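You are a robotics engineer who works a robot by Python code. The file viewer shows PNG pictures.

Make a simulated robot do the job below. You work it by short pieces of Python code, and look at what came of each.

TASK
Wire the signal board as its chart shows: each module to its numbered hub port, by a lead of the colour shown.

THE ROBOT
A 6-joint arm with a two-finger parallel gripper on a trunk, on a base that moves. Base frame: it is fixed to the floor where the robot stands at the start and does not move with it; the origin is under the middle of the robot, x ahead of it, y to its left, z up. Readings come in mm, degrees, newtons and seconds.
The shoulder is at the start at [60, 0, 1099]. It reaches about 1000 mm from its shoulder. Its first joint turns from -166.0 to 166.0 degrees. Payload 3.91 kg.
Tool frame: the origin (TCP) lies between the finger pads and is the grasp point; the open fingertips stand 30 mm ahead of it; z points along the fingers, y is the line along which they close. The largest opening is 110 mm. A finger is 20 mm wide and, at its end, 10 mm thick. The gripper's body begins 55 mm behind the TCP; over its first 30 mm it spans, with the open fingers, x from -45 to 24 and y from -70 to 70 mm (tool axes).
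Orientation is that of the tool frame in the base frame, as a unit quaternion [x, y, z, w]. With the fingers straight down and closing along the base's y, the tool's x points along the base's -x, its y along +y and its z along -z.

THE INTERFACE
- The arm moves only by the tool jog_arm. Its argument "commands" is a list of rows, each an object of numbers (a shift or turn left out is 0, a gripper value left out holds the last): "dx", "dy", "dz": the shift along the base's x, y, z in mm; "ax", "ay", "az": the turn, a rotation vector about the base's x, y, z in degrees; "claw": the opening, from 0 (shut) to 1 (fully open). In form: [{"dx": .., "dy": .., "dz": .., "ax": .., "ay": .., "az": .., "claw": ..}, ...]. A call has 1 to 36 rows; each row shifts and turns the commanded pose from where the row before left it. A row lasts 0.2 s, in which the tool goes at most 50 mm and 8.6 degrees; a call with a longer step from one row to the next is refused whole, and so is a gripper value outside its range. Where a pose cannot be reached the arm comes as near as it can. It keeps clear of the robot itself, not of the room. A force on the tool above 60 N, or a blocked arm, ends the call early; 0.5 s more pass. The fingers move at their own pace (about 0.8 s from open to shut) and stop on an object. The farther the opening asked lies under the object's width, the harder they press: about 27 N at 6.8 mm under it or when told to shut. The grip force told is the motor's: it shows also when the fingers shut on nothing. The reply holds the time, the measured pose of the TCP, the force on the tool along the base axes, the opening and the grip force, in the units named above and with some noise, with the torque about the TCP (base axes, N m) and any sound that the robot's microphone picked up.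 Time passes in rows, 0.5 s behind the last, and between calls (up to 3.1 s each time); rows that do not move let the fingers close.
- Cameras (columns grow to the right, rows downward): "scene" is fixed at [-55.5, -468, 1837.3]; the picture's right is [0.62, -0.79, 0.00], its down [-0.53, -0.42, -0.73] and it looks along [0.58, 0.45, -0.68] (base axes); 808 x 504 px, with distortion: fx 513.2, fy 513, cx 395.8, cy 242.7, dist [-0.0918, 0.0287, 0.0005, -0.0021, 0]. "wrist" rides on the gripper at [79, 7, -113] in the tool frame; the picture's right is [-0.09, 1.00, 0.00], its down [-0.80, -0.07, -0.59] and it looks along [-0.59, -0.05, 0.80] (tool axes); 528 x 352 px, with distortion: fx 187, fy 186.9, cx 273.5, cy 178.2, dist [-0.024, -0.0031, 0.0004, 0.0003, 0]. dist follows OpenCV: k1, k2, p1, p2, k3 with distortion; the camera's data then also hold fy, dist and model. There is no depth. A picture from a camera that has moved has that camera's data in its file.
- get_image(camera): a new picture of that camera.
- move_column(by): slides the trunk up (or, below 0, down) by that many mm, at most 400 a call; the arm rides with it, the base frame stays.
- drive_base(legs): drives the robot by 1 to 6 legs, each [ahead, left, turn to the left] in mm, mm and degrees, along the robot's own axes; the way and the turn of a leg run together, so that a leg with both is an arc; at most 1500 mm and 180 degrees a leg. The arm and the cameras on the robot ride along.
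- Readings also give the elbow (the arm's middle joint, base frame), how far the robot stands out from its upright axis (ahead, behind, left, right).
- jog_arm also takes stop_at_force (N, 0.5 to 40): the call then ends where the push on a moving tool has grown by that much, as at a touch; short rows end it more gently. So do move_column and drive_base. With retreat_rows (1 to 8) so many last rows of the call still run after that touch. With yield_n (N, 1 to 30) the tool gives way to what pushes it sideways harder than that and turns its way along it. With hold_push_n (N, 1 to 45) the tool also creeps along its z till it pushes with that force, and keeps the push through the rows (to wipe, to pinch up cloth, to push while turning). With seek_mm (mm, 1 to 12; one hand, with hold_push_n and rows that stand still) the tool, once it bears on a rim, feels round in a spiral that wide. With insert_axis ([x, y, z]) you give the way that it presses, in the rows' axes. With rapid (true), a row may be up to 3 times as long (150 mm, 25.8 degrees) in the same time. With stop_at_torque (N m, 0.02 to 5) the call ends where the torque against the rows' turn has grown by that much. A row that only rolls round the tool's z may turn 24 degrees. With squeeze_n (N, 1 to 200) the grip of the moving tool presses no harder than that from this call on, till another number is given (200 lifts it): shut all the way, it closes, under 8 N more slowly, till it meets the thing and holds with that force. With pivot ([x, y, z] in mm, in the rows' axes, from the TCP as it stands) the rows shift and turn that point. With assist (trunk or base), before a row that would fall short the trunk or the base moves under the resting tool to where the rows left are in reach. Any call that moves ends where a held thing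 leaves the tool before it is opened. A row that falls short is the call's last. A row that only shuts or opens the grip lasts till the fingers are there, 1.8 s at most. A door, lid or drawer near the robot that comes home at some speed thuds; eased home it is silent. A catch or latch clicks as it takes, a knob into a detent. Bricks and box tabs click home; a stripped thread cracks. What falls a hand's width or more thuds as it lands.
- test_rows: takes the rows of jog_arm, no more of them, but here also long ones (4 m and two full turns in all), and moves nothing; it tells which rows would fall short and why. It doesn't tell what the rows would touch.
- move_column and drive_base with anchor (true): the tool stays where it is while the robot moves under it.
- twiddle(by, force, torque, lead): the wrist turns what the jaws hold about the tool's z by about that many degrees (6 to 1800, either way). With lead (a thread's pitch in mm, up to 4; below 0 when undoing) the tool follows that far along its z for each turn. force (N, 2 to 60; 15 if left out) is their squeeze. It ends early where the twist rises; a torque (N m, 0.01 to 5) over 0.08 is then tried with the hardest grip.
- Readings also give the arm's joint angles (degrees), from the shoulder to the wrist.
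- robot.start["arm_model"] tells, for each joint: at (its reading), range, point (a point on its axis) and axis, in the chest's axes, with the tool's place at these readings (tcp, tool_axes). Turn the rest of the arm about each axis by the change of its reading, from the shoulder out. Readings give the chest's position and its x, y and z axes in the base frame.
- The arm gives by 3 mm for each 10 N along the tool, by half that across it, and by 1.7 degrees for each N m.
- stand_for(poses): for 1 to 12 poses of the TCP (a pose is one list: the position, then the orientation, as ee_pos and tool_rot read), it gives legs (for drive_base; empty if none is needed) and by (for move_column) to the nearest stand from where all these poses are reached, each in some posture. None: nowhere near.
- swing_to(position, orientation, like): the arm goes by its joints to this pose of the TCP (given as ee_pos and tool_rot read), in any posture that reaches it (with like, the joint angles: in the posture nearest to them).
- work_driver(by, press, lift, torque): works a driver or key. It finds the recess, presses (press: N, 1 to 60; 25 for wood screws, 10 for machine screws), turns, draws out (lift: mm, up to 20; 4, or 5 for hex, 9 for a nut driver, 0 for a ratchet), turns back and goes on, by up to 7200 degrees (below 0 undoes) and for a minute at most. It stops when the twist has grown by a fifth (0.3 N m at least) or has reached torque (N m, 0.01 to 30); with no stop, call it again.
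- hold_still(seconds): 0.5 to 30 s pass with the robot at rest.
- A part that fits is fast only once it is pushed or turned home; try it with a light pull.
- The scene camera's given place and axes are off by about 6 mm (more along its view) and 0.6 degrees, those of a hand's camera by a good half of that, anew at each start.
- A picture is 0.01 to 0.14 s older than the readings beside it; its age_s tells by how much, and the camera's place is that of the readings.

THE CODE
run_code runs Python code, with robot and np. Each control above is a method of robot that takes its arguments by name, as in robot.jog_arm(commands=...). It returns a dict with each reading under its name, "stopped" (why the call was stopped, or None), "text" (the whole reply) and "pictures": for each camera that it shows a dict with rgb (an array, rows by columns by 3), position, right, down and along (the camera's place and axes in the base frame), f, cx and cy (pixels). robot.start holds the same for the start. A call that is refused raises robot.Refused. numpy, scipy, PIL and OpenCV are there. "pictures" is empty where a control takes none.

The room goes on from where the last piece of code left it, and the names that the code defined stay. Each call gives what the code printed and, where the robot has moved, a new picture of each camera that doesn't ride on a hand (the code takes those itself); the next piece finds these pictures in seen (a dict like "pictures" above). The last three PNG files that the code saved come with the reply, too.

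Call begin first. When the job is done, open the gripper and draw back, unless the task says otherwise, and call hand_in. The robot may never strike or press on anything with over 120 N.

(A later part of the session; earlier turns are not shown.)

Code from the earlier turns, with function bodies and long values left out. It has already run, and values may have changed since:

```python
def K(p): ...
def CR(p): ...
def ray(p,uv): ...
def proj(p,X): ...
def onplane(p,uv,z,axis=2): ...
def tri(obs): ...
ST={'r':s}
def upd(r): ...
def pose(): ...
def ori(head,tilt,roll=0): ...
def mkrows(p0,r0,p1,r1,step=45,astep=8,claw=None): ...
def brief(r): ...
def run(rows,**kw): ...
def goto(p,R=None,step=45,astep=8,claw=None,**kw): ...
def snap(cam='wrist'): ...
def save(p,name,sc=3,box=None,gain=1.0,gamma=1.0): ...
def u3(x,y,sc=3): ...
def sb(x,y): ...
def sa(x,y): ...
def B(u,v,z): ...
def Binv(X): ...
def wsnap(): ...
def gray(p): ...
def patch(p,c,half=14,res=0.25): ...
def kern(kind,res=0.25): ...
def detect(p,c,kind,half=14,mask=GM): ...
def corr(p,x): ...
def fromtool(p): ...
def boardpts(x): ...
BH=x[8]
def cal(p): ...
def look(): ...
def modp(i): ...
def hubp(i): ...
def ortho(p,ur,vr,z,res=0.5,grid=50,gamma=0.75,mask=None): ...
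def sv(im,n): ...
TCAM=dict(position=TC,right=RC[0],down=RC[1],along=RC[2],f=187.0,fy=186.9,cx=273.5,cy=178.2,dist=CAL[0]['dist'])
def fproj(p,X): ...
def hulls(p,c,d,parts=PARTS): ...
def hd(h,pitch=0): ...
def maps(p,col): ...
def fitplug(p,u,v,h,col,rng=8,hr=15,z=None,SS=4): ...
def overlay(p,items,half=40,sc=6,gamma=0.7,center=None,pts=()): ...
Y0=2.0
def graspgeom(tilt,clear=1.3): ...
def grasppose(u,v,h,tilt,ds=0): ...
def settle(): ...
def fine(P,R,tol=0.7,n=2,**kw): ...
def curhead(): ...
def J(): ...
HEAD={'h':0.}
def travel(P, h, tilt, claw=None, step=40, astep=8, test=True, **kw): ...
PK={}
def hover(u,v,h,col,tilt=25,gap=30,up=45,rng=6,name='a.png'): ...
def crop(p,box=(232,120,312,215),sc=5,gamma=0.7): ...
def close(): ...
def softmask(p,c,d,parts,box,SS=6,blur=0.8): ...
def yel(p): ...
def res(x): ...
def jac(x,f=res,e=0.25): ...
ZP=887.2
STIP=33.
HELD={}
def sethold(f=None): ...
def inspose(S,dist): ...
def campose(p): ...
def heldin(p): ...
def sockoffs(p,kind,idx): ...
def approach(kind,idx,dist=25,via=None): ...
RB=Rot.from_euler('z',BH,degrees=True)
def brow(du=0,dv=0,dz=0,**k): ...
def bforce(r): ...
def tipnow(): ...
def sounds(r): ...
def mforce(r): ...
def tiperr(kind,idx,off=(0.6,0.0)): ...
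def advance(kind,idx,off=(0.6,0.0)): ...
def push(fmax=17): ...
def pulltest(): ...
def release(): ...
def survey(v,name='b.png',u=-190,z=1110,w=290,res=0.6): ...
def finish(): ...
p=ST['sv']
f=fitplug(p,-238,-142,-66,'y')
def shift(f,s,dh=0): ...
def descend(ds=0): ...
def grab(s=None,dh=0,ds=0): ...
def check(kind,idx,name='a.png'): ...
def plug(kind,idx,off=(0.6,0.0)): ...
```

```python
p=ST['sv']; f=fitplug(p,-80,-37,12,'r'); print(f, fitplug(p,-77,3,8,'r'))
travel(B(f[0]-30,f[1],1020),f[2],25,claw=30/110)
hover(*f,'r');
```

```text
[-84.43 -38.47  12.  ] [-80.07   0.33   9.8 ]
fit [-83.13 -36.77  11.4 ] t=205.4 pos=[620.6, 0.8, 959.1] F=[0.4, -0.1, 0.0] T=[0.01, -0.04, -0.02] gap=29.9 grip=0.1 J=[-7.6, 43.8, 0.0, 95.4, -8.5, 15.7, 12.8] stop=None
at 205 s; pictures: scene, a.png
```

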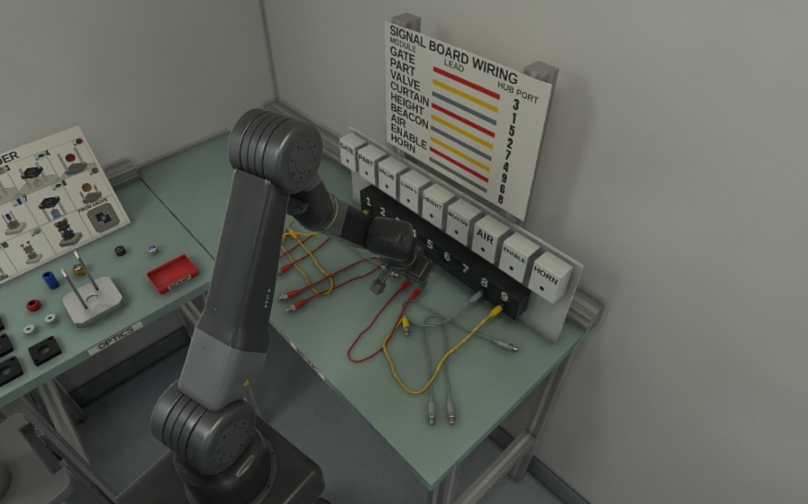

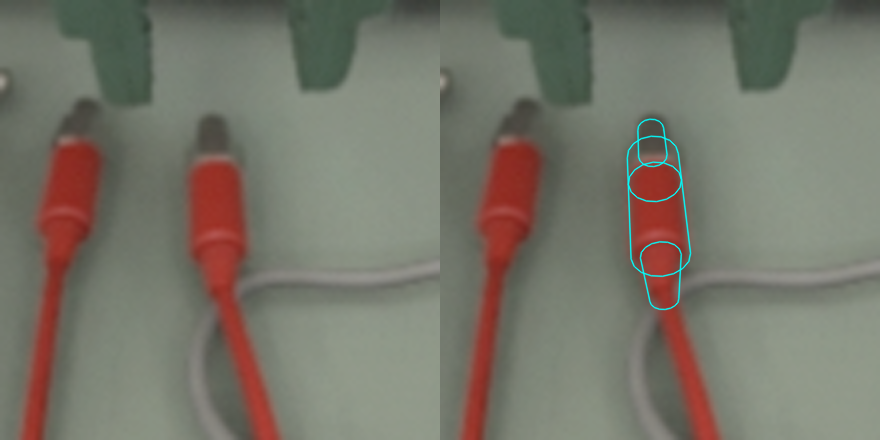

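```python
grab(s=2.8)
travel(B(-85,-50,975),0,HELD['tilt'],step=15,astep=5)
approach('h',6);
```

```text
down [-0.9  -0.55 -1.  ] [0.9, -0.3, 0.3] [-7.7, 49.9, 0.0, 95.8, -15.4, 9.7, 20.4]
closed t=210.9 pos=[624.8, 4.0, 913.2] F=[-0.9, -0.7, 4.7] T=[-0.02, 0.09, -0.01] gap=12.7 grip=27.2 J=[-7.7, 49.7, 0.0, 95.6, -14.7, 10.2, 19.7] stop=None
{'c': array([ 2.48,  2.  , 27.46]), 'd': array([-0.91,  0.  ,  0.42]), 'tilt': np.float64(24.943674410757605), 'col': 'r'}
t=216.2 pos=[643.5, -19.7, 967.6] F=[-0.1, 0.9, 0.0] T=[0.03, 0.02, 0.0] gap=12.7 grip=26.6 J=[-6.5, 45.0, 0.0, 92.8, -21.7, 19.1, 35.4] stop=None
tip-socket [-23.77  -0.23  -1.06] offs {3: [-0.5, 0.2, 0.9], 4: [-0.3, 0.2, 0.9], 5: [0.3, 0.2, 0.9], 7: [1.0, 0.2, 0.9]}
at 216 s; pictures: scene, a.png
```

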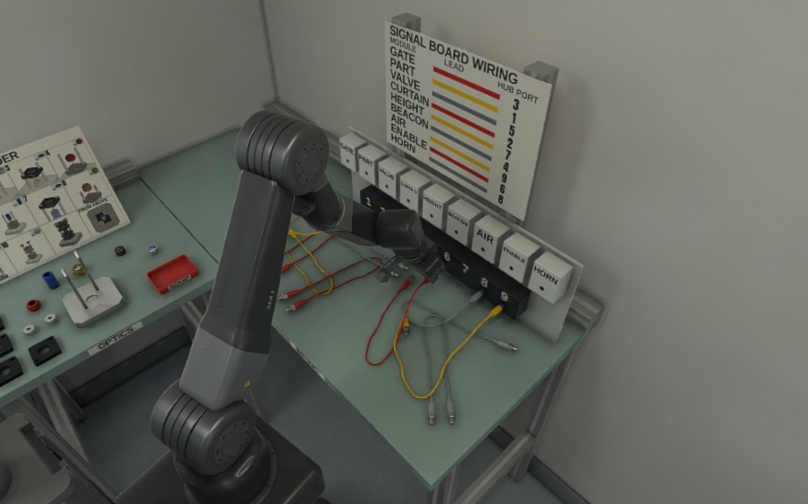

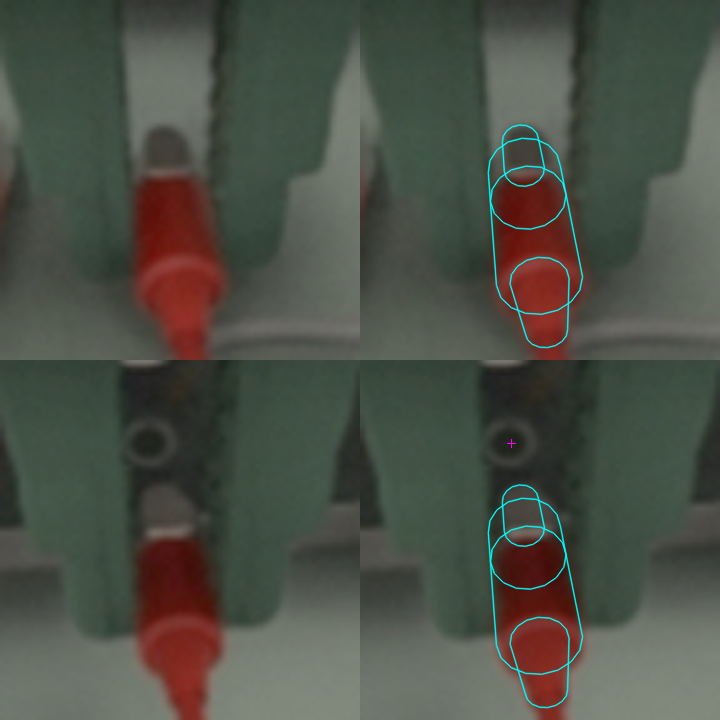

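```python
if plug('h',6,(0.8,0.1)): survey(-120,u=-200)
```

```text
e0 [-23.77  -1.28  -1.41] 3
e1 [-11.37  -1.44   0.87] 3
e2 [-4.33  0.32  0.99] 3
in [  5.1  -58.02 942.73] [-3.39 -1.16 -0.72] [0.0, 0.14, -0.05] [] False
  push [  6.87 -56.5  941.93] [-3.93 -0.68 -0.61] []
  push [  7.25 -56.35 941.97] [-4.68 -0.43 -2.29] []
  push [  7.49 -57.73 942.57] [-7.82 -0.26  0.02] []
  push [  9.16 -56.53 942.38] [-9.59 -0.45  0.14] []
  push [ 10.09 -57.04 942.29] [-11.8   -0.66   0.6 ] []
  push [ 11.98 -56.47 942.39] [-9.09 -0.65  0.74] ['heard: snap']
  push [ 12.68 -57.57 941.99] [-9.84 -0.88  0.75] []
  push [ 12.74 -57.76 942.02] [-13.76  -1.91   1.59] []
pull [ 3.52 -1.49 -0.89] moved [-0.07 -0.05  0.2 ] []
open 27.6 [0.8, 0.2, -0.5] []
at 240 s; pictures: scene, a.png, b.png
```

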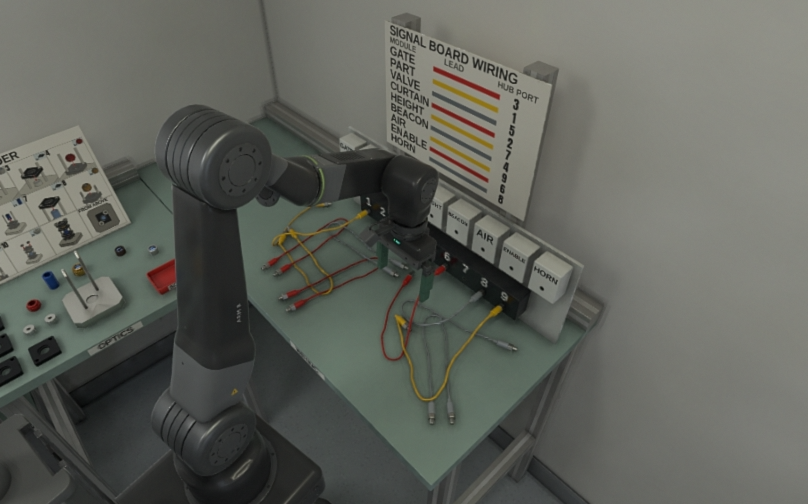

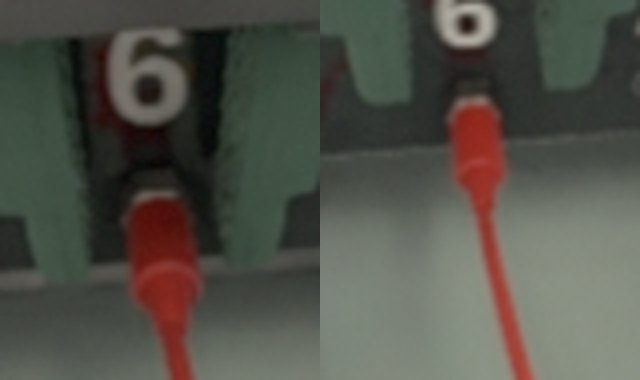

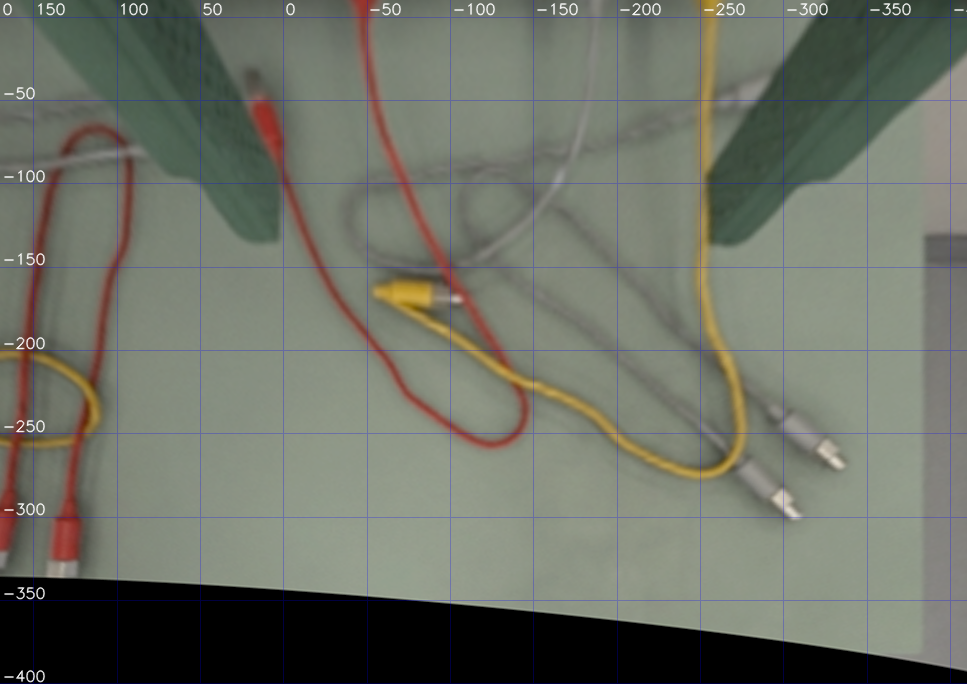

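```python
travel(B(-90,-300,1010),0,20,claw=0.8); settle()
p=look(); f=fitplug(p,-42,-288,-77,'g',rng=9); print(f)
sv(np.vstack([overlay(p,[(B(f[0],f[1],ZP),hd(f[2]))],half=70,sc=3)]),'a.png')
```

```text
[ -44.3 -280.9  -70.9]
at 243 s; pictures: scene, a.png
```

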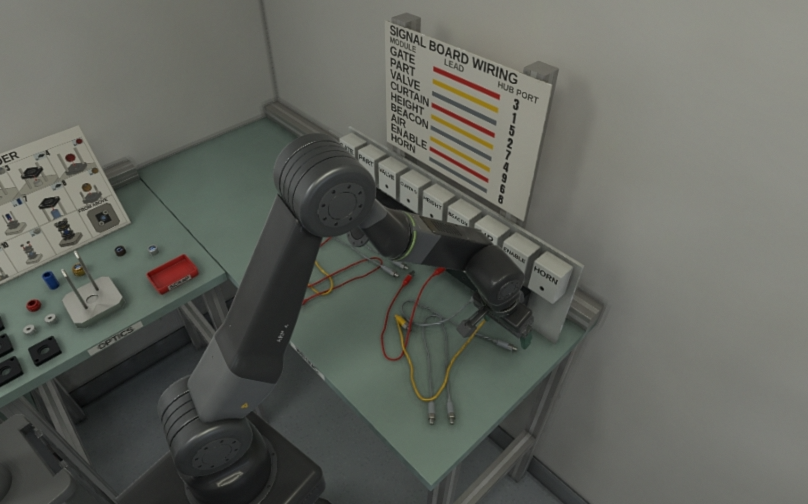

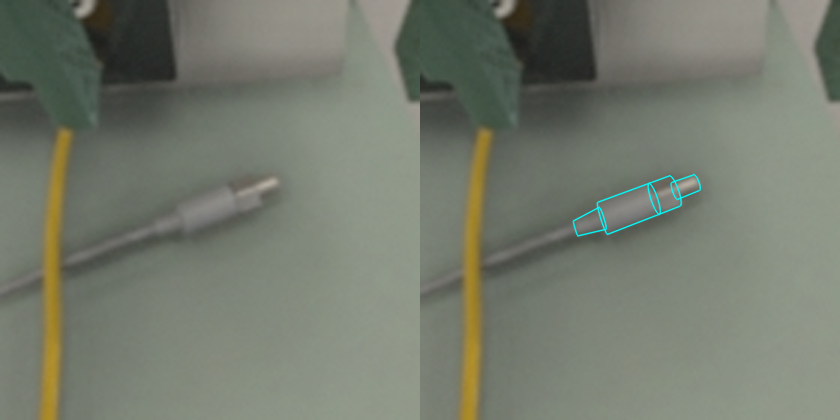

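```python
def rakepose(u,v,tilt=30,h=0,clear=1.5):
    t=np.radians(tilt); low=10*np.sin(t)+30*np.cos(t); fw=-10*np.cos(t)+30*np.sin(t)
    d=hd(h); P=B(u,v,0)-fw*d-Y0*np.cross([0,0,1],d); P[2]=911.4-31.42+low+clear
    return P,ori(BH+h,tilt)
P,R=rakepose(-21,-286)
travel(P+RB.apply([-40,0,45]),0,30,claw=11/110,step=20)
r=goto(P+[0,0,22],R,step=10,stop_at_force=6); print(brief(r))
r=fine(P+[0,0,22],R,n=1)
p1=look()
r=goto(P,R,step=3,stop_at_force=5); print(brief(r),np.array(r['ee_pos'])-P)
p2=look()
if not r['stopped']:
    r=run([brow(-5)]*19+[{}],stop_at_force=8); print(brief(r))
    p3=look()
    r=run([brow(4,0,2)]*2+[brow(0,0,15)]*4); 
    travel(B(-150,-290,1010),0,15,claw=0.8); settle(); p=look(); ST['sv']=p
    sv(np.hstack([crop(q,box=(212,100,332,215),sc=3) for q in (p1,p2,p3)]),'a.png')
    sv(ortho(p,(-300,0),(-400,-100),ZP,res=0.5),'b.png')
```

```text
t=246.5 pos=[642.6, -249.3, 934.4] F=[-0.1, 0.8, 0.8] T=[-0.02, 0.0, -0.01] gap=10.5 grip=0.1 J=[19.0, 51.8, 0.0, 80.5, 14.7, 18.4, -22.2] stop=None
t=249.0 pos=[643.2, -250.1, 912.1] F=[0.0, -0.4, -1.2] T=[-0.01, 0.01, 0.02] gap=10.5 grip=0.0 J=[19.1, 54.4, 0.0, 79.8, 16.6, 16.6, -24.2] stop=None [-0.03  0.64 -0.36]
t=253.2 pos=[551.7, -234.9, 910.2] F=[-1.0, -0.9, -0.6] T=[0.0, -0.02, 0.05] gap=10.5 grip=0.1 J=[22.3, 47.8, 0.0, 93.6, 34.9, 11.0, -45.4] stop=None
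at 257 s; pictures: scene, a.png, b.png
```

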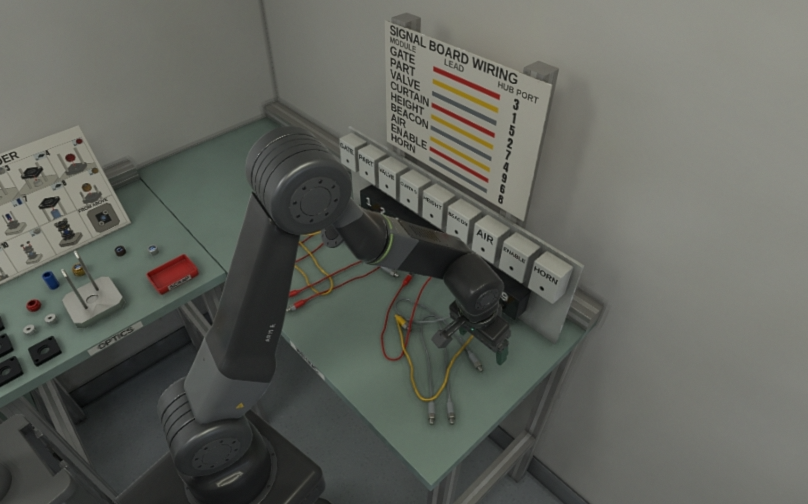

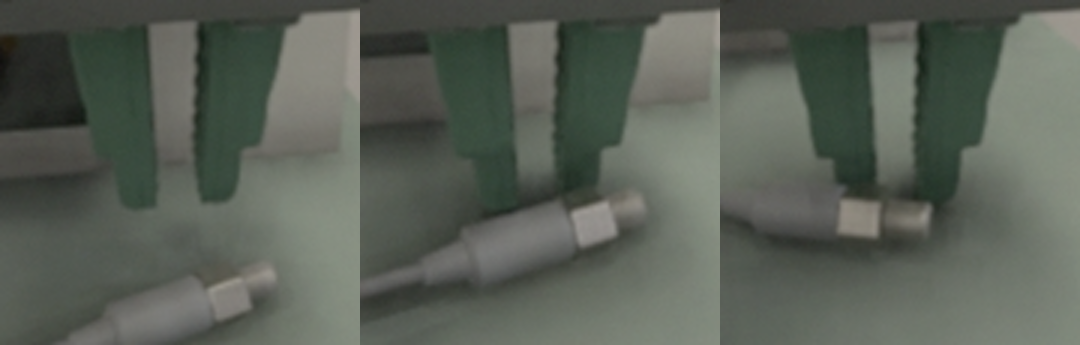

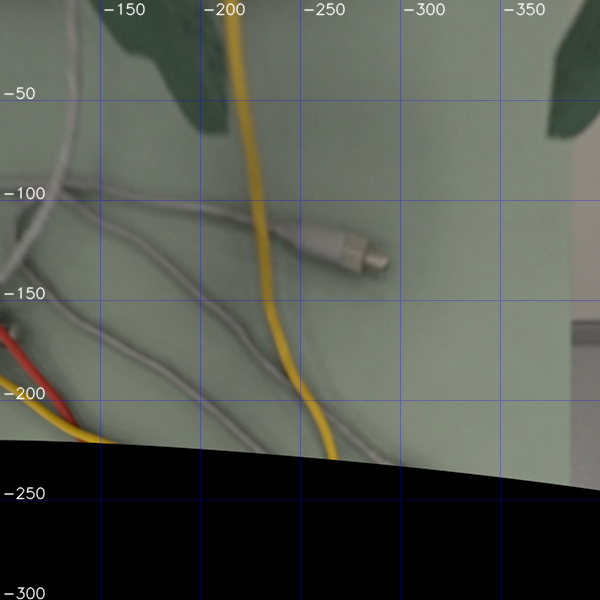

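```python
p=ST['sv']; f=fitplug(p,-122,-260,-103,'g'); print(f)
travel(B(f[0]-10,f[1],1030),f[2],20,claw=28/110)
hover(*f,'g',tilt=20,gap=28,up=55);
```

```text
[-120.9  -260.87 -107.5 ]
fit [-121.6  -264.27 -109.1 ] t=261.3 pos=[559.8, -199.9, 967.1] F=[0.1, -0.1, -0.3] T=[0.01, -0.02, 0.0] gap=28.1 grip=0.0 J=[8.2, 49.0, 0.0, 82.8, -22.8, 56.9, 122.7] stop=None
at 261 s; pictures: scene, a.png
```

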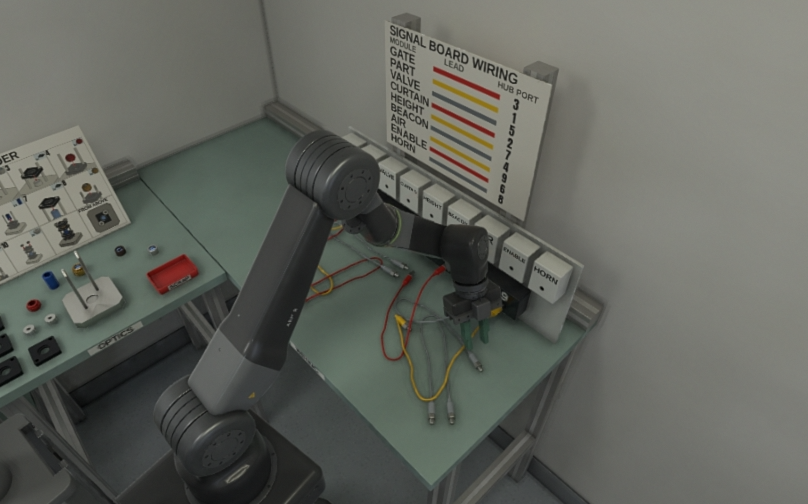

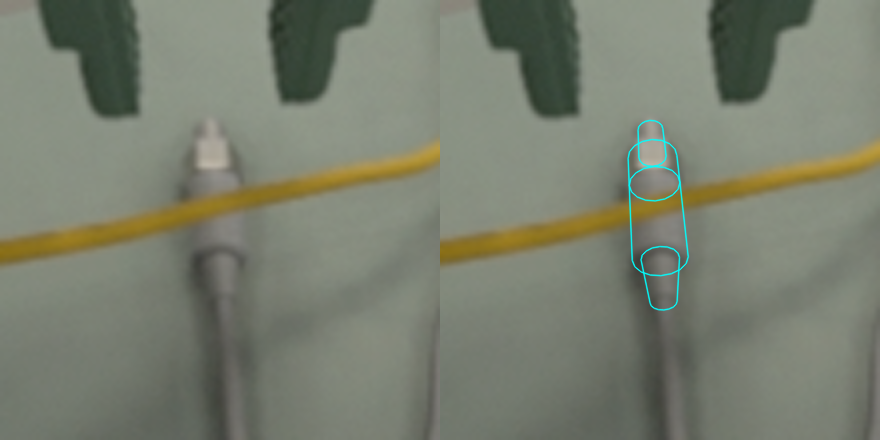

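```python
PK['f']=shift(PK['f'],0.5); descend(); close(); sethold()
PK['i0']=overlay(PK['p1'],[heldin(PK['p1'])],half=36,sc=5,center=(272,165))
travel(B(-135,-300,925),-105,HELD['tilt'],step=10,astep=5)
travel(B(-140,-360,960),-95,HELD['tilt'],step=12,astep=5)
travel(B(-135,-335,1085),0,HELD['tilt'],step=12,astep=5)
approach('m',9);
```

```text
down [-0.49  2.01 -0.49] [0.3, 0.3, 1.0] [8.7, 54.4, 0.0, 83.7, -24.3, 51.4, 127.2]
closed t=266.0 pos=[557.3, -204.4, 912.4] F=[-1.0, 0.2, -0.3] T=[0.01, 0.02, 0.02] gap=12.2 grip=27.0 J=[8.7, 54.6, 0.0, 83.5, -24.2, 51.5, 127.1] stop=None
{'c': array([ 0.99,  2.  , 26.4 ]), 'd': array([-0.94,  0.  ,  0.34]), 'tilt': np.float64(19.933279242611178), 'col': 'g'}
t=276.4 pos=[600.3, -270.3, 1091.7] F=[-0.1, 0.2, -0.2] T=[0.0, 0.0, 0.01] gap=12.3 grip=26.8 J=[21.6, 37.1, 0.0, 74.9, 5.2, 48.9, -14.2] stop=None
tip-socket [-25.9   -0.44   0.27] offs {6: [-0.8, 0.8, 1.0], 7: [-0.5, 0.8, 1.0], 8: [-0.3, 0.8, 1.0]}
at 276 s; pictures: scene, a.png
```

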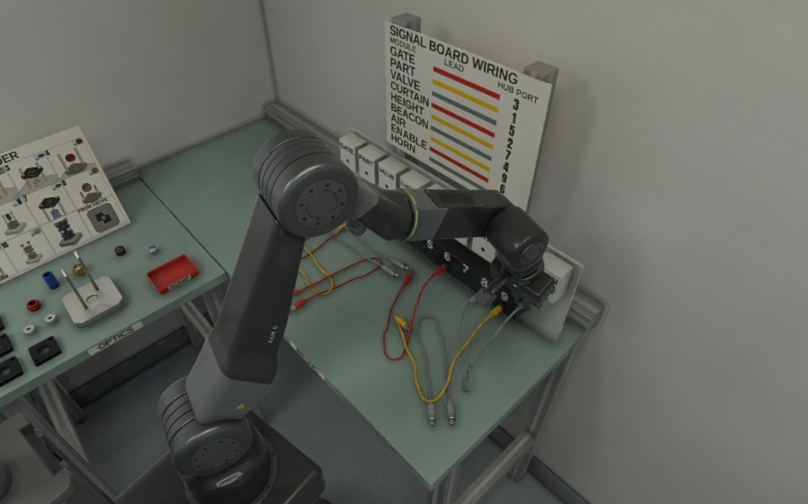

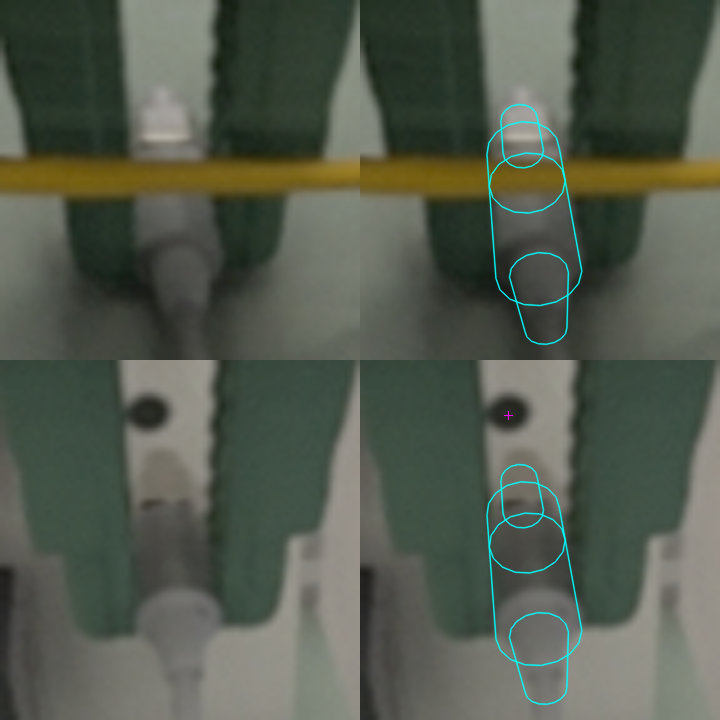

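```python
f=PK['f']
a=overlay(PK['p0'],[(B(f[0],f[1],ZP),hd(f[2]))],half=36,sc=5,center=(272,165))
b=overlay(PK['p1'],[(B(f[0],f[1],ZP),hd(f[2]))],half=36,sc=5,center=(272,165))
sv(np.vstack([a,b]),'a.png')
for k in ('ph','p0','p1'):
    q=PK[k]; print(Binv(campose(q)[0]),Binv(q['tcp']))
```

```text
[-118.42 -251.95  966.99] [-118.18 -252.03  967.1 ]
[-121.6  -254.84  912.31] [-121.88 -254.7   912.4 ]
[-120.15 -256.76  912.35] [-119.88 -256.89  912.4 ]
at 276 s; pictures: a.png
```

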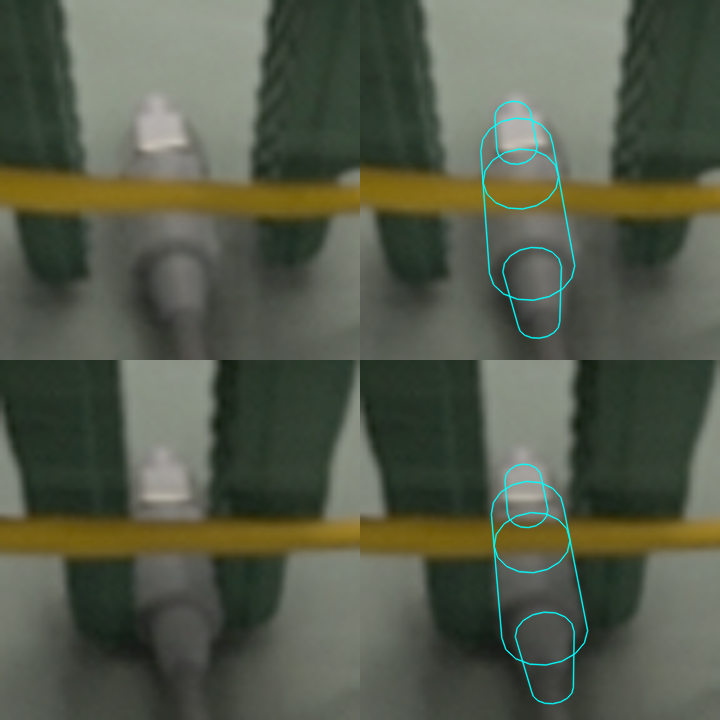

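```python
def adjust(px):
    # px: real plug seen higher than the outline by so many pixels
    tip=HELD['c']+STIP*HELD['d']; d=HELD['d']; up=np.cross(d,[0,1,0]); 
    if up[2]>0: up=-up
    v0=proj(TCAM,tip)[1]; jz=proj(TCAM,tip+up)[1]-v0; js=proj(TCAM,tip+d)[1]-v0
    sz,ss=1.0,1.7**2; k=px/(jz*jz*sz+js*js*ss)
    HELD['c']=HELD['c']+up*k*jz*sz+d*k*js*ss; print('adjust dz,ds',k*jz*sz,k*js*ss)
adjust(2.9)
if plug('m',9,(0.8,0.0)): survey(-120,u=-200)
```

```text
adjust dz,ds 1.5350047035556527 2.9830459690702695
e0 [-22.9   -0.77   1.04] 3
e1 [-9.42  0.13  0.25] 3
e2 [-3.67 -0.43  0.01] 3
in [   5.61 -311.22 1065.82] [-3.76  0.21 -2.71] [0.07, 0.14, 0.07] [] False
  push [   5.76 -311.88 1065.88] [-3.84  1.24 -0.97] []
  push [   8.27 -311.6  1065.2 ] [-6.33  1.39 -0.78] []
  push [   8.47 -310.96 1065.1 ] [-8.32  1.86 -0.61] []
  push [   9.5  -309.7  1066.43] [-11.29  -0.02  -0.38] []
  push [  11.99 -312.04 1066.02] [-9.88  0.64 -0.47] []
  push [  13.45 -310.53 1065.52] [-9.2   0.18 -0.09] ['heard: snap']
  push [  12.68 -311.44 1066.13] [-10.9    0.04  -0.06] []
  push [  12.68 -311.37 1066.15] [-15.33   0.    -0.8 ] []
pull [ 4.51 -1.86 -3.42] moved [0.01 0.18 0.02] []
open 28.5 [0.0, -0.4, 0.4] []
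at 300 s; pictures: scene, a.png, b.png
```

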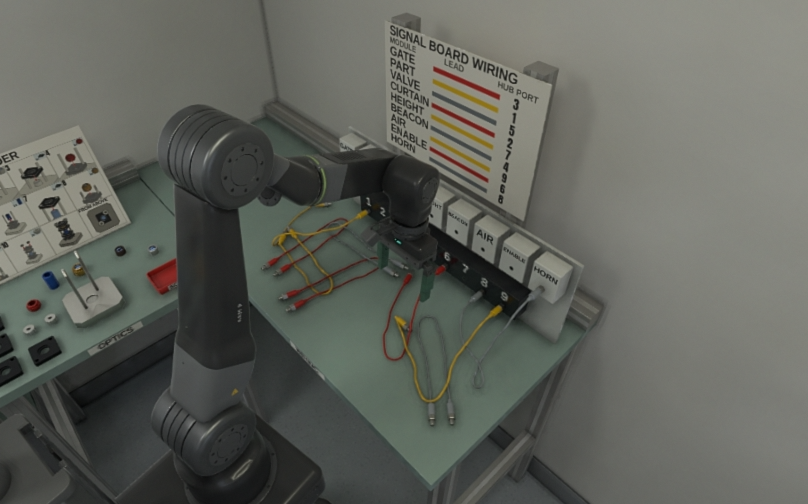

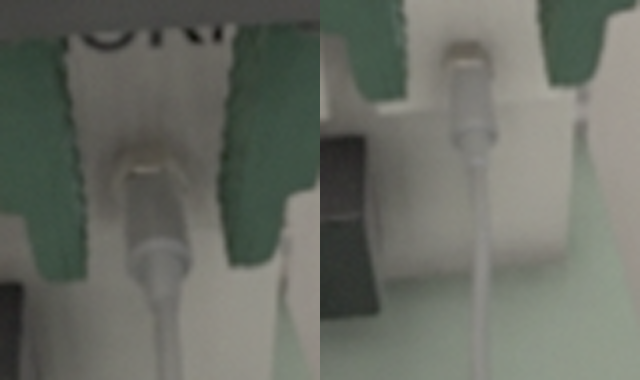

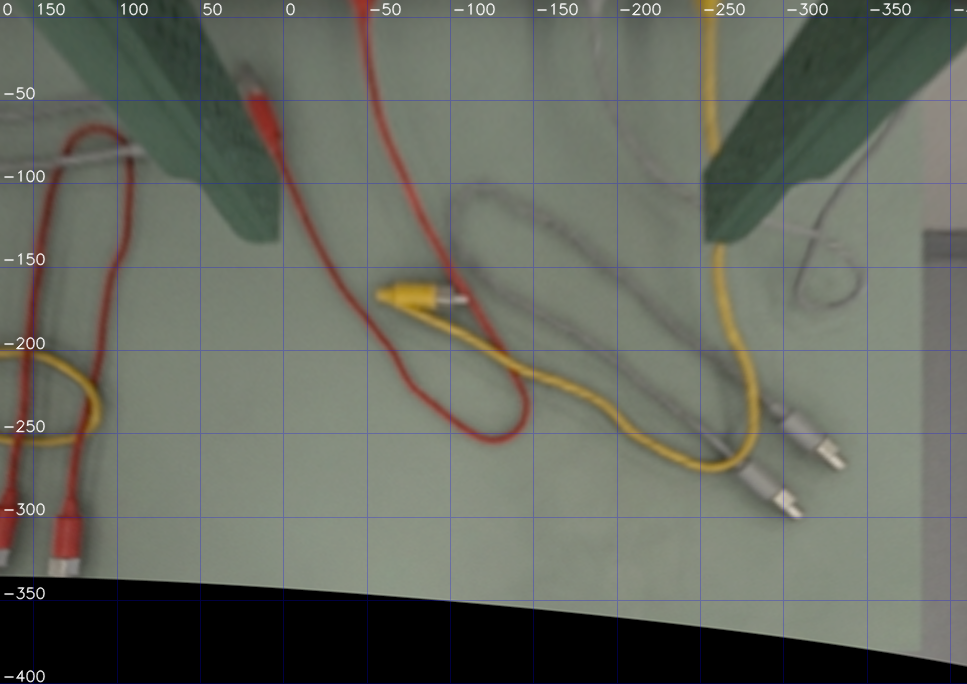

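```python
def cablepose(u,v,h,tilt=5,clear=0.8):
    t=np.radians(tilt); low=10*np.sin(t)+30*np.cos(t); fw=30*np.sin(t)-(0 if tilt<8 else 4)
    d=hd(h); P=B(u,v,0)-fw*d-Y0*np.cross([0,0,1],d); P[2]=911.4-31.42+low+clear
    return P,ori(BH+h,tilt)
P,R=cablepose(-222,-172,70)
travel(P+[0,0,70],70,5,claw=0.6); settle(); p=look()
sv(ortho(p,(-300,-120),(-260,-40),882.5,res=0.3,grid=20),'a.png')
```

```text
at 303 s; pictures: scene, a.png
```

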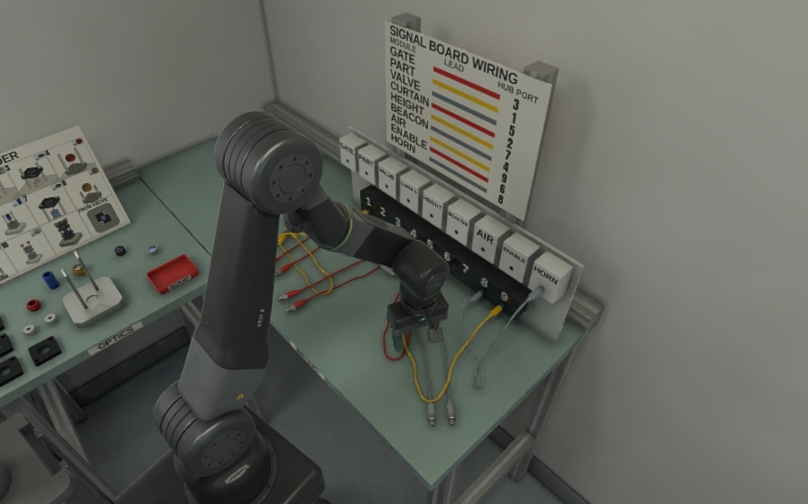

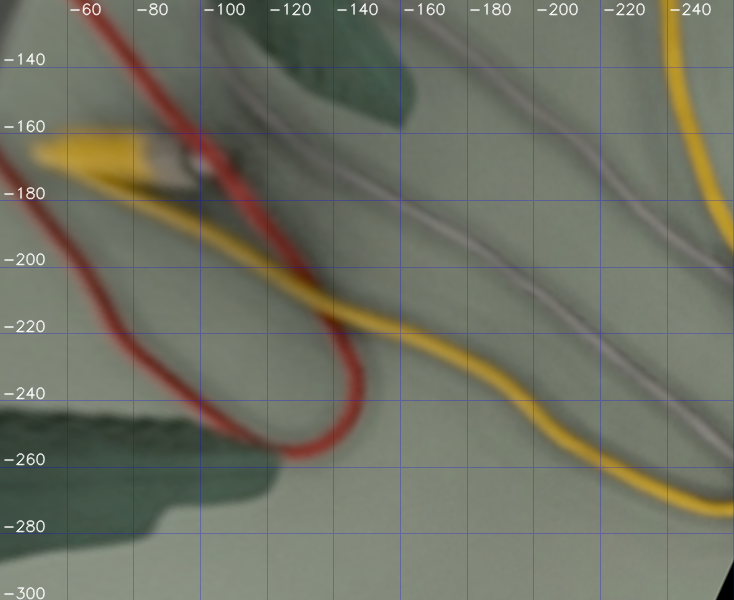

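```python
def pinch(u,v,h,tilt=5,gap=18,sq=12):
    P,R=cablepose(u,v,h,tilt)
    travel(P+[0,0,25],h,tilt,claw=gap/110,step=20); fine(P+[0,0,25],R,n=1)
    r=goto(P,R,step=3,stop_at_force=4); print(brief(r),np.array(r['ee_pos'])-P)
    if r['stopped']: run([dict(dz=0.6),{}])
    p0=look()
    r=run([dict(claw=0.0),{},{}],squeeze_n=sq); r=settle(); print(brief(r))
    return np.hstack([crop(p0,sc=4),crop(look(),sc=4)])
im=pinch(-226,-173,64)
r=run([brow(0,2,8)]*8+[brow(-1,5,10)]*13,stop_at_force=6); print(brief(r))
settle(); p=look(); sv(im,'a.png'); sv(crop(p,box=(150,0,400,215),sc=3),'b.png')
```

```text
t=307.3 pos=[466.8, -104.9, 911.5] F=[0.7, -0.7, 0.3] T=[-0.04, 0.0, -0.02] gap=17.8 grip=0.0 J=[8.0, 42.9, 0.0, 103.1, 8.6, 31.7, -69.6] stop=None [-0.23  2.13 -0.04]
t=309.6 pos=[466.8, -105.0, 911.5] F=[0.1, 0.1, 0.3] T=[-0.02, 0.01, 0.03] gap=3.9 grip=11.8 J=[8.0, 43.0, 0.0, 102.9, 8.6, 32.1, -69.6] stop=None
t=318.6 pos=[468.1, -23.6, 1104.5] F=[-0.3, 0.1, -0.2] T=[0.02, 0.02, 0.03] gap=3.9 grip=11.9 J=[-3.8, 19.5, 0.0, 97.1, 4.6, 60.3, -52.8] stop=None
at 320 s; pictures: scene, a.png, b.png
```

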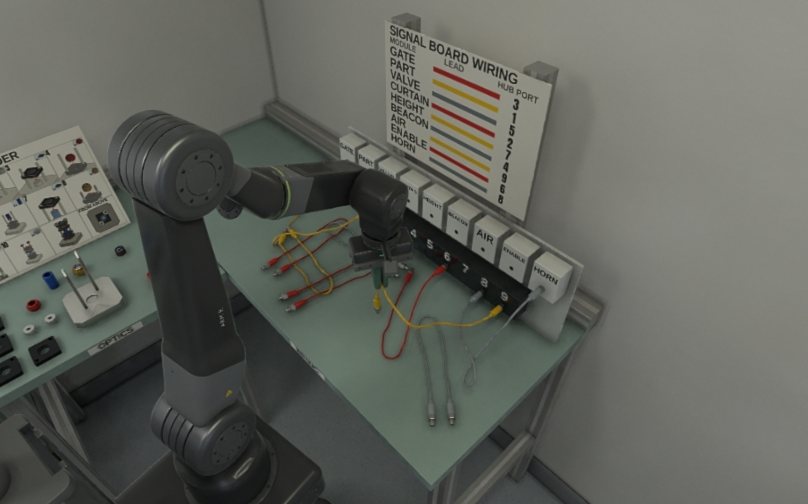

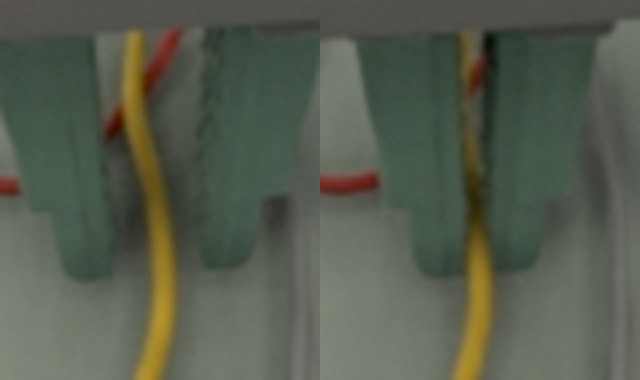

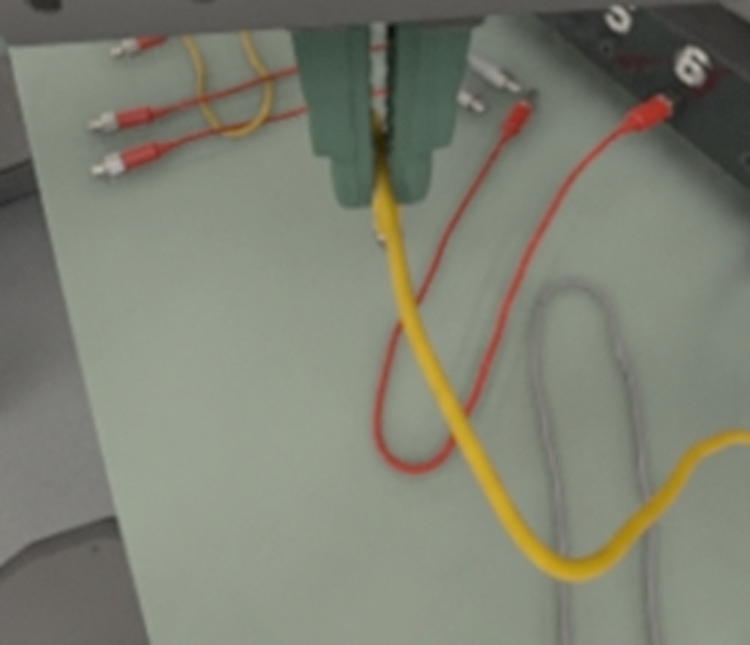

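```python
X,e=tri([(seen['scene'],(377,311)),(p,(273,133.5))]); print(Binv(X),e,Binv(pose()[0]))
r=travel(B(-312,-65,1090),85,5,step=10,astep=3); print(brief(r))
r=travel(B(-312,-65,1040),85,5,step=8,astep=3); print(brief(r))
q1=snap('scene')
r=travel(B(-312,-110,975),85,5,step=8,astep=3); print(brief(r))
r=travel(B(-308,-175,918),85,5,step=8,astep=3,stop_at_force=5); print(brief(r))
r=run([dict(claw=20/110),{},{}]); r=run([dict(dz=10)]*6)
survey(-120,u=-215);
```

```text
[-220.18  -54.03  959.47] [array([0.3, 0.1]), array([0.5, 0.2])] [-238.42  -93.92 1104.4 ]
t=326.3 pos=[400.3, 16.6, 1090.6] F=[1.2, -1.7, -0.4] T=[-0.03, 0.05, -0.01] gap=3.9 grip=12.4 J=[-11.1, 13.3, 0.0, 107.8, 5.6, 56.8, -67.4] stop=None
t=328.7 pos=[400.5, 18.6, 1042.0] F=[-0.1, 0.5, 0.0] T=[0.01, 0.03, 0.01] gap=3.9 grip=11.6 J=[-11.5, 18.8, 0.0, 111.7, 5.7, 47.3, -67.8] stop=None
t=332.0 pos=[392.5, -28.2, 975.8] F=[0.2, -0.3, -0.7] T=[-0.02, -0.01, 0.0] gap=3.9 grip=11.7 J=[-3.5, 27.8, 0.0, 115.6, 7.9, 35.2, -77.7] stop=None
t=335.9 pos=[385.5, -91.2, 916.0] F=[0.3, 0.4, -0.1] T=[0.06, 0.03, 0.02] gap=3.9 grip=12.1 J=[7.9, 37.9, 0.0, 114.9, 11.2, 27.3, -93.2] stop=None
at 343 s; pictures: scene, b.png
```

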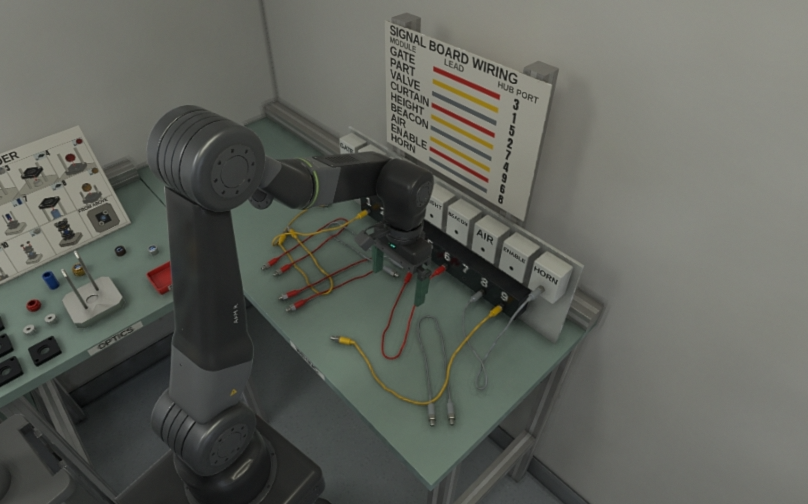

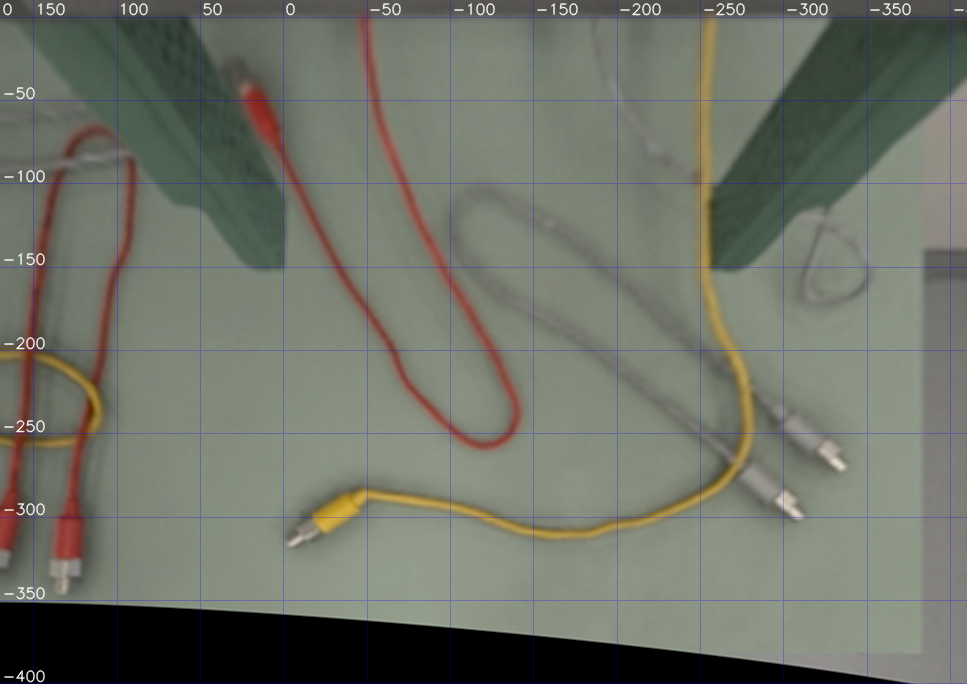

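```python
travel(B(-95,25,1000),10,15,claw=0.8); settle(); p=look()
f=fitplug(p,-56,14,27,'r'); g1=fitplug(p,-76,67,-80,'g'); g2=fitplug(p,-42,68,-78,'g'); print(f,g1,g2)
sv(ortho(p,(-150,0),(-50,160),ZP,res=0.25,grid=20),'a.png')
```

```text
[-57.97  14.    26.2 ] [-77.   68.8 -81. ] [-41.3   69.17 -78.6 ]
at 345 s; pictures: scene, a.png
```

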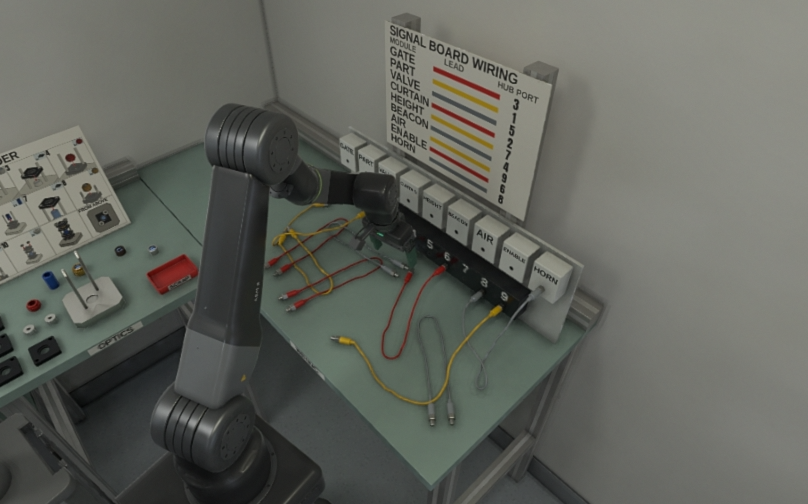

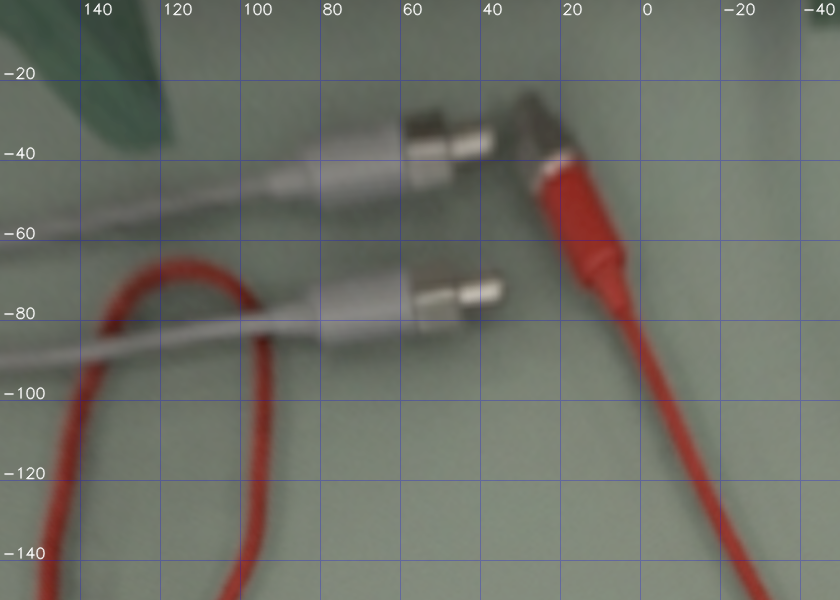

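```python
hover(*f,'r',gap=24,tilt=23);
```

```text
fit [-60.17  13.3   25.6 ] t=347.5 pos=[657.6, 45.5, 956.1] F=[-0.3, 0.4, -1.3] T=[-0.02, -0.01, 0.02] gap=52.1 grip=0.4 J=[-9.8, 47.5, 0.0, 83.8, 5.1, 26.3, -10.7] stop=None
at 348 s; pictures: scene, a.png
```

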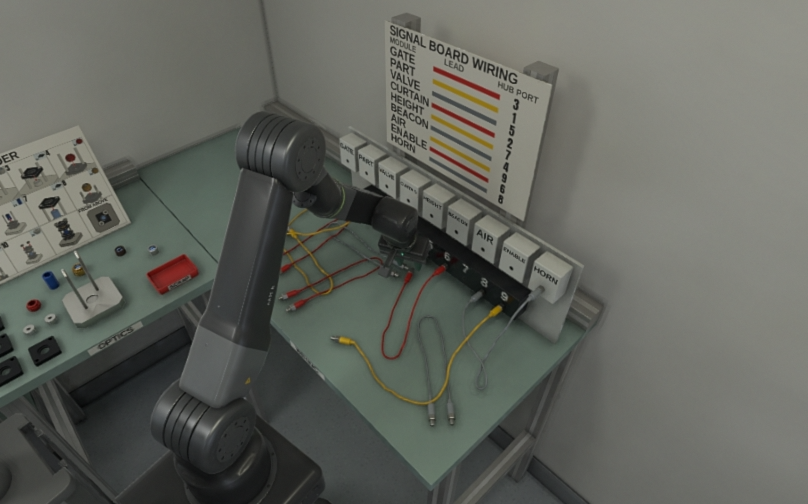

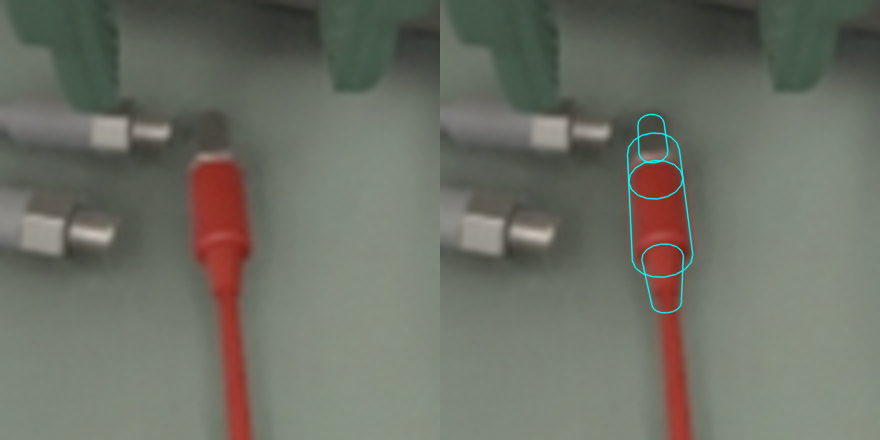

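```python
r=run([dict(claw=24/110),{}]); print(r['finger_gap'])
grab(s=2.3)
travel(B(-110,0,1040),10,HELD['tilt'],step=15,astep=5)
travel(B(-130,-220,1090),0,HELD['tilt'],step=15,astep=5)
approach('m',8);
```

```text
23.8
down [ 0.32 -2.42 -1.1 ] [0.1, 0.9, 0.0] [-9.9, 52.2, 0.0, 84.3, 6.7, 20.8, -11.9]
closed t=354.1 pos=[656.7, 48.5, 914.1] F=[-0.4, 0.1, 2.5] T=[-0.01, -0.04, -0.01] gap=12.8 grip=27.1 J=[-10.0, 52.1, 0.0, 84.2, 6.6, 20.9, -11.7] stop=None
{'c': array([ 2.69,  2.  , 27.66]), 'd': array([-0.92,  0.  ,  0.39]), 'tilt': np.float64(22.967217802878338), 'col': 'r'}
t=364.1 pos=[613.7, -193.1, 1092.8] F=[0.8, 0.7, -1.7] T=[0.03, -0.01, -0.03] gap=12.8 grip=26.6 J=[13.4, 33.9, 0.0, 81.4, 2.4, 41.4, -5.2] stop=None
tip-socket [-24.75   0.12   0.39] offs {5: [0.0, 0.5, 1.0], 6: [0.3, 0.2, 1.0], 7: [0.3, 0.5, 1.0], 8: [-0.3, 0.5, 0.8]}
at 364 s; pictures: scene, a.png
```

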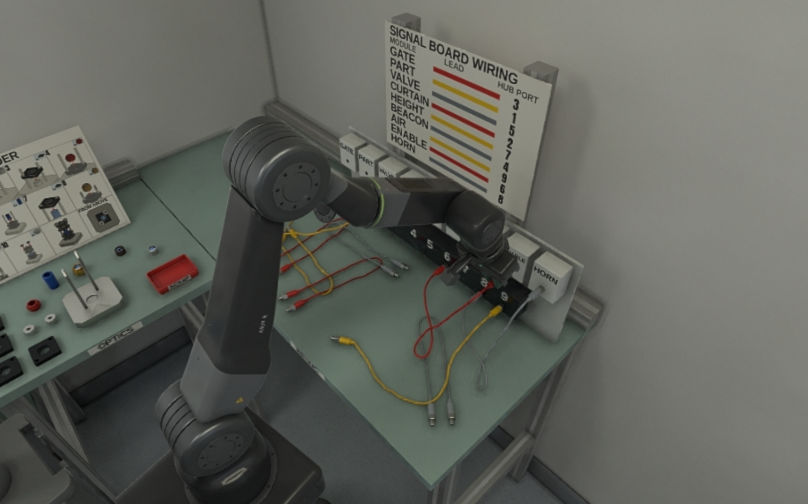

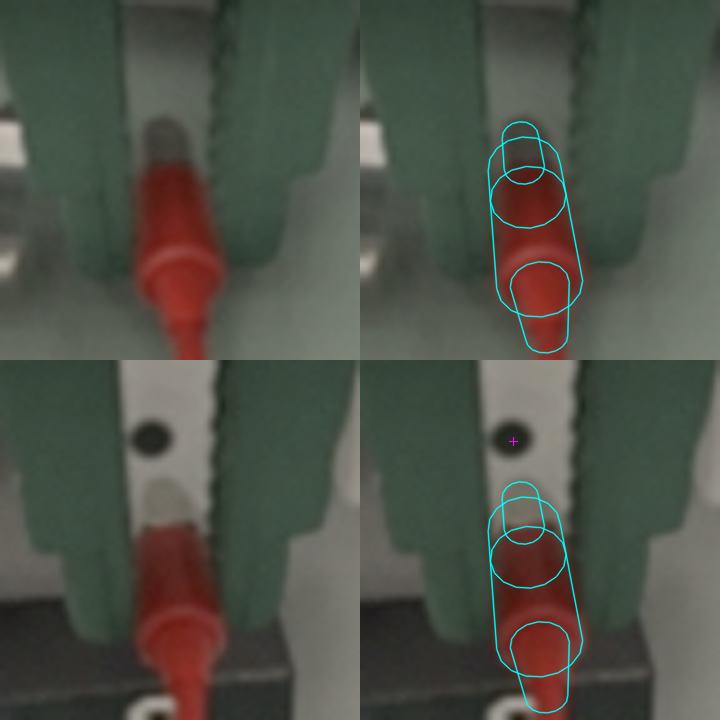

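```python
adjust(1.1)
if plug('m',8,(0.8,0.0)): survey(200,u=-205)
```

```text
adjust dz,ds 0.6209260820101531 1.1201782280095056
e0 [-23.63  -0.92   0.52] 3
e1 [-10.41   0.14   0.13] 3
e2 [-3.74  0.1   0.24] 3
in [   5.39 -232.39 1065.38] [-3.88  0.32 -1.82] [0.04, 0.17, 0.02] [] False
  push [   7.38 -233.07 1065.46] [-5.22  0.36 -0.11] []
  push [   7.84 -233.09 1065.38] [-6.26  0.45  0.5 ] []
  push [   8.71 -233.44 1065.68] [-8.47  0.21  0.15] []
  push [   9.3  -233.71 1064.43] [-10.95  -0.66   0.05] []
  push [   9.07 -233.87 1066.22] [-12.51   0.12  -0.3 ] []
  push [  13.2  -233.65 1065.31] [-9.75  0.38 -0.8 ] ['heard: snap']
  push [  13.51 -233.76 1065.23] [-12.66   0.37  -0.89] []
  push [  13.45 -233.76 1065.25] [-15.92   0.51  -0.43] []
pull [ 2.67 -1.47 -0.23] moved [0.06 0.03 0.08] []
open 27.7 [-0.6, -0.5, -0.1] []
at 389 s; pictures: scene, a.png, b.png
```

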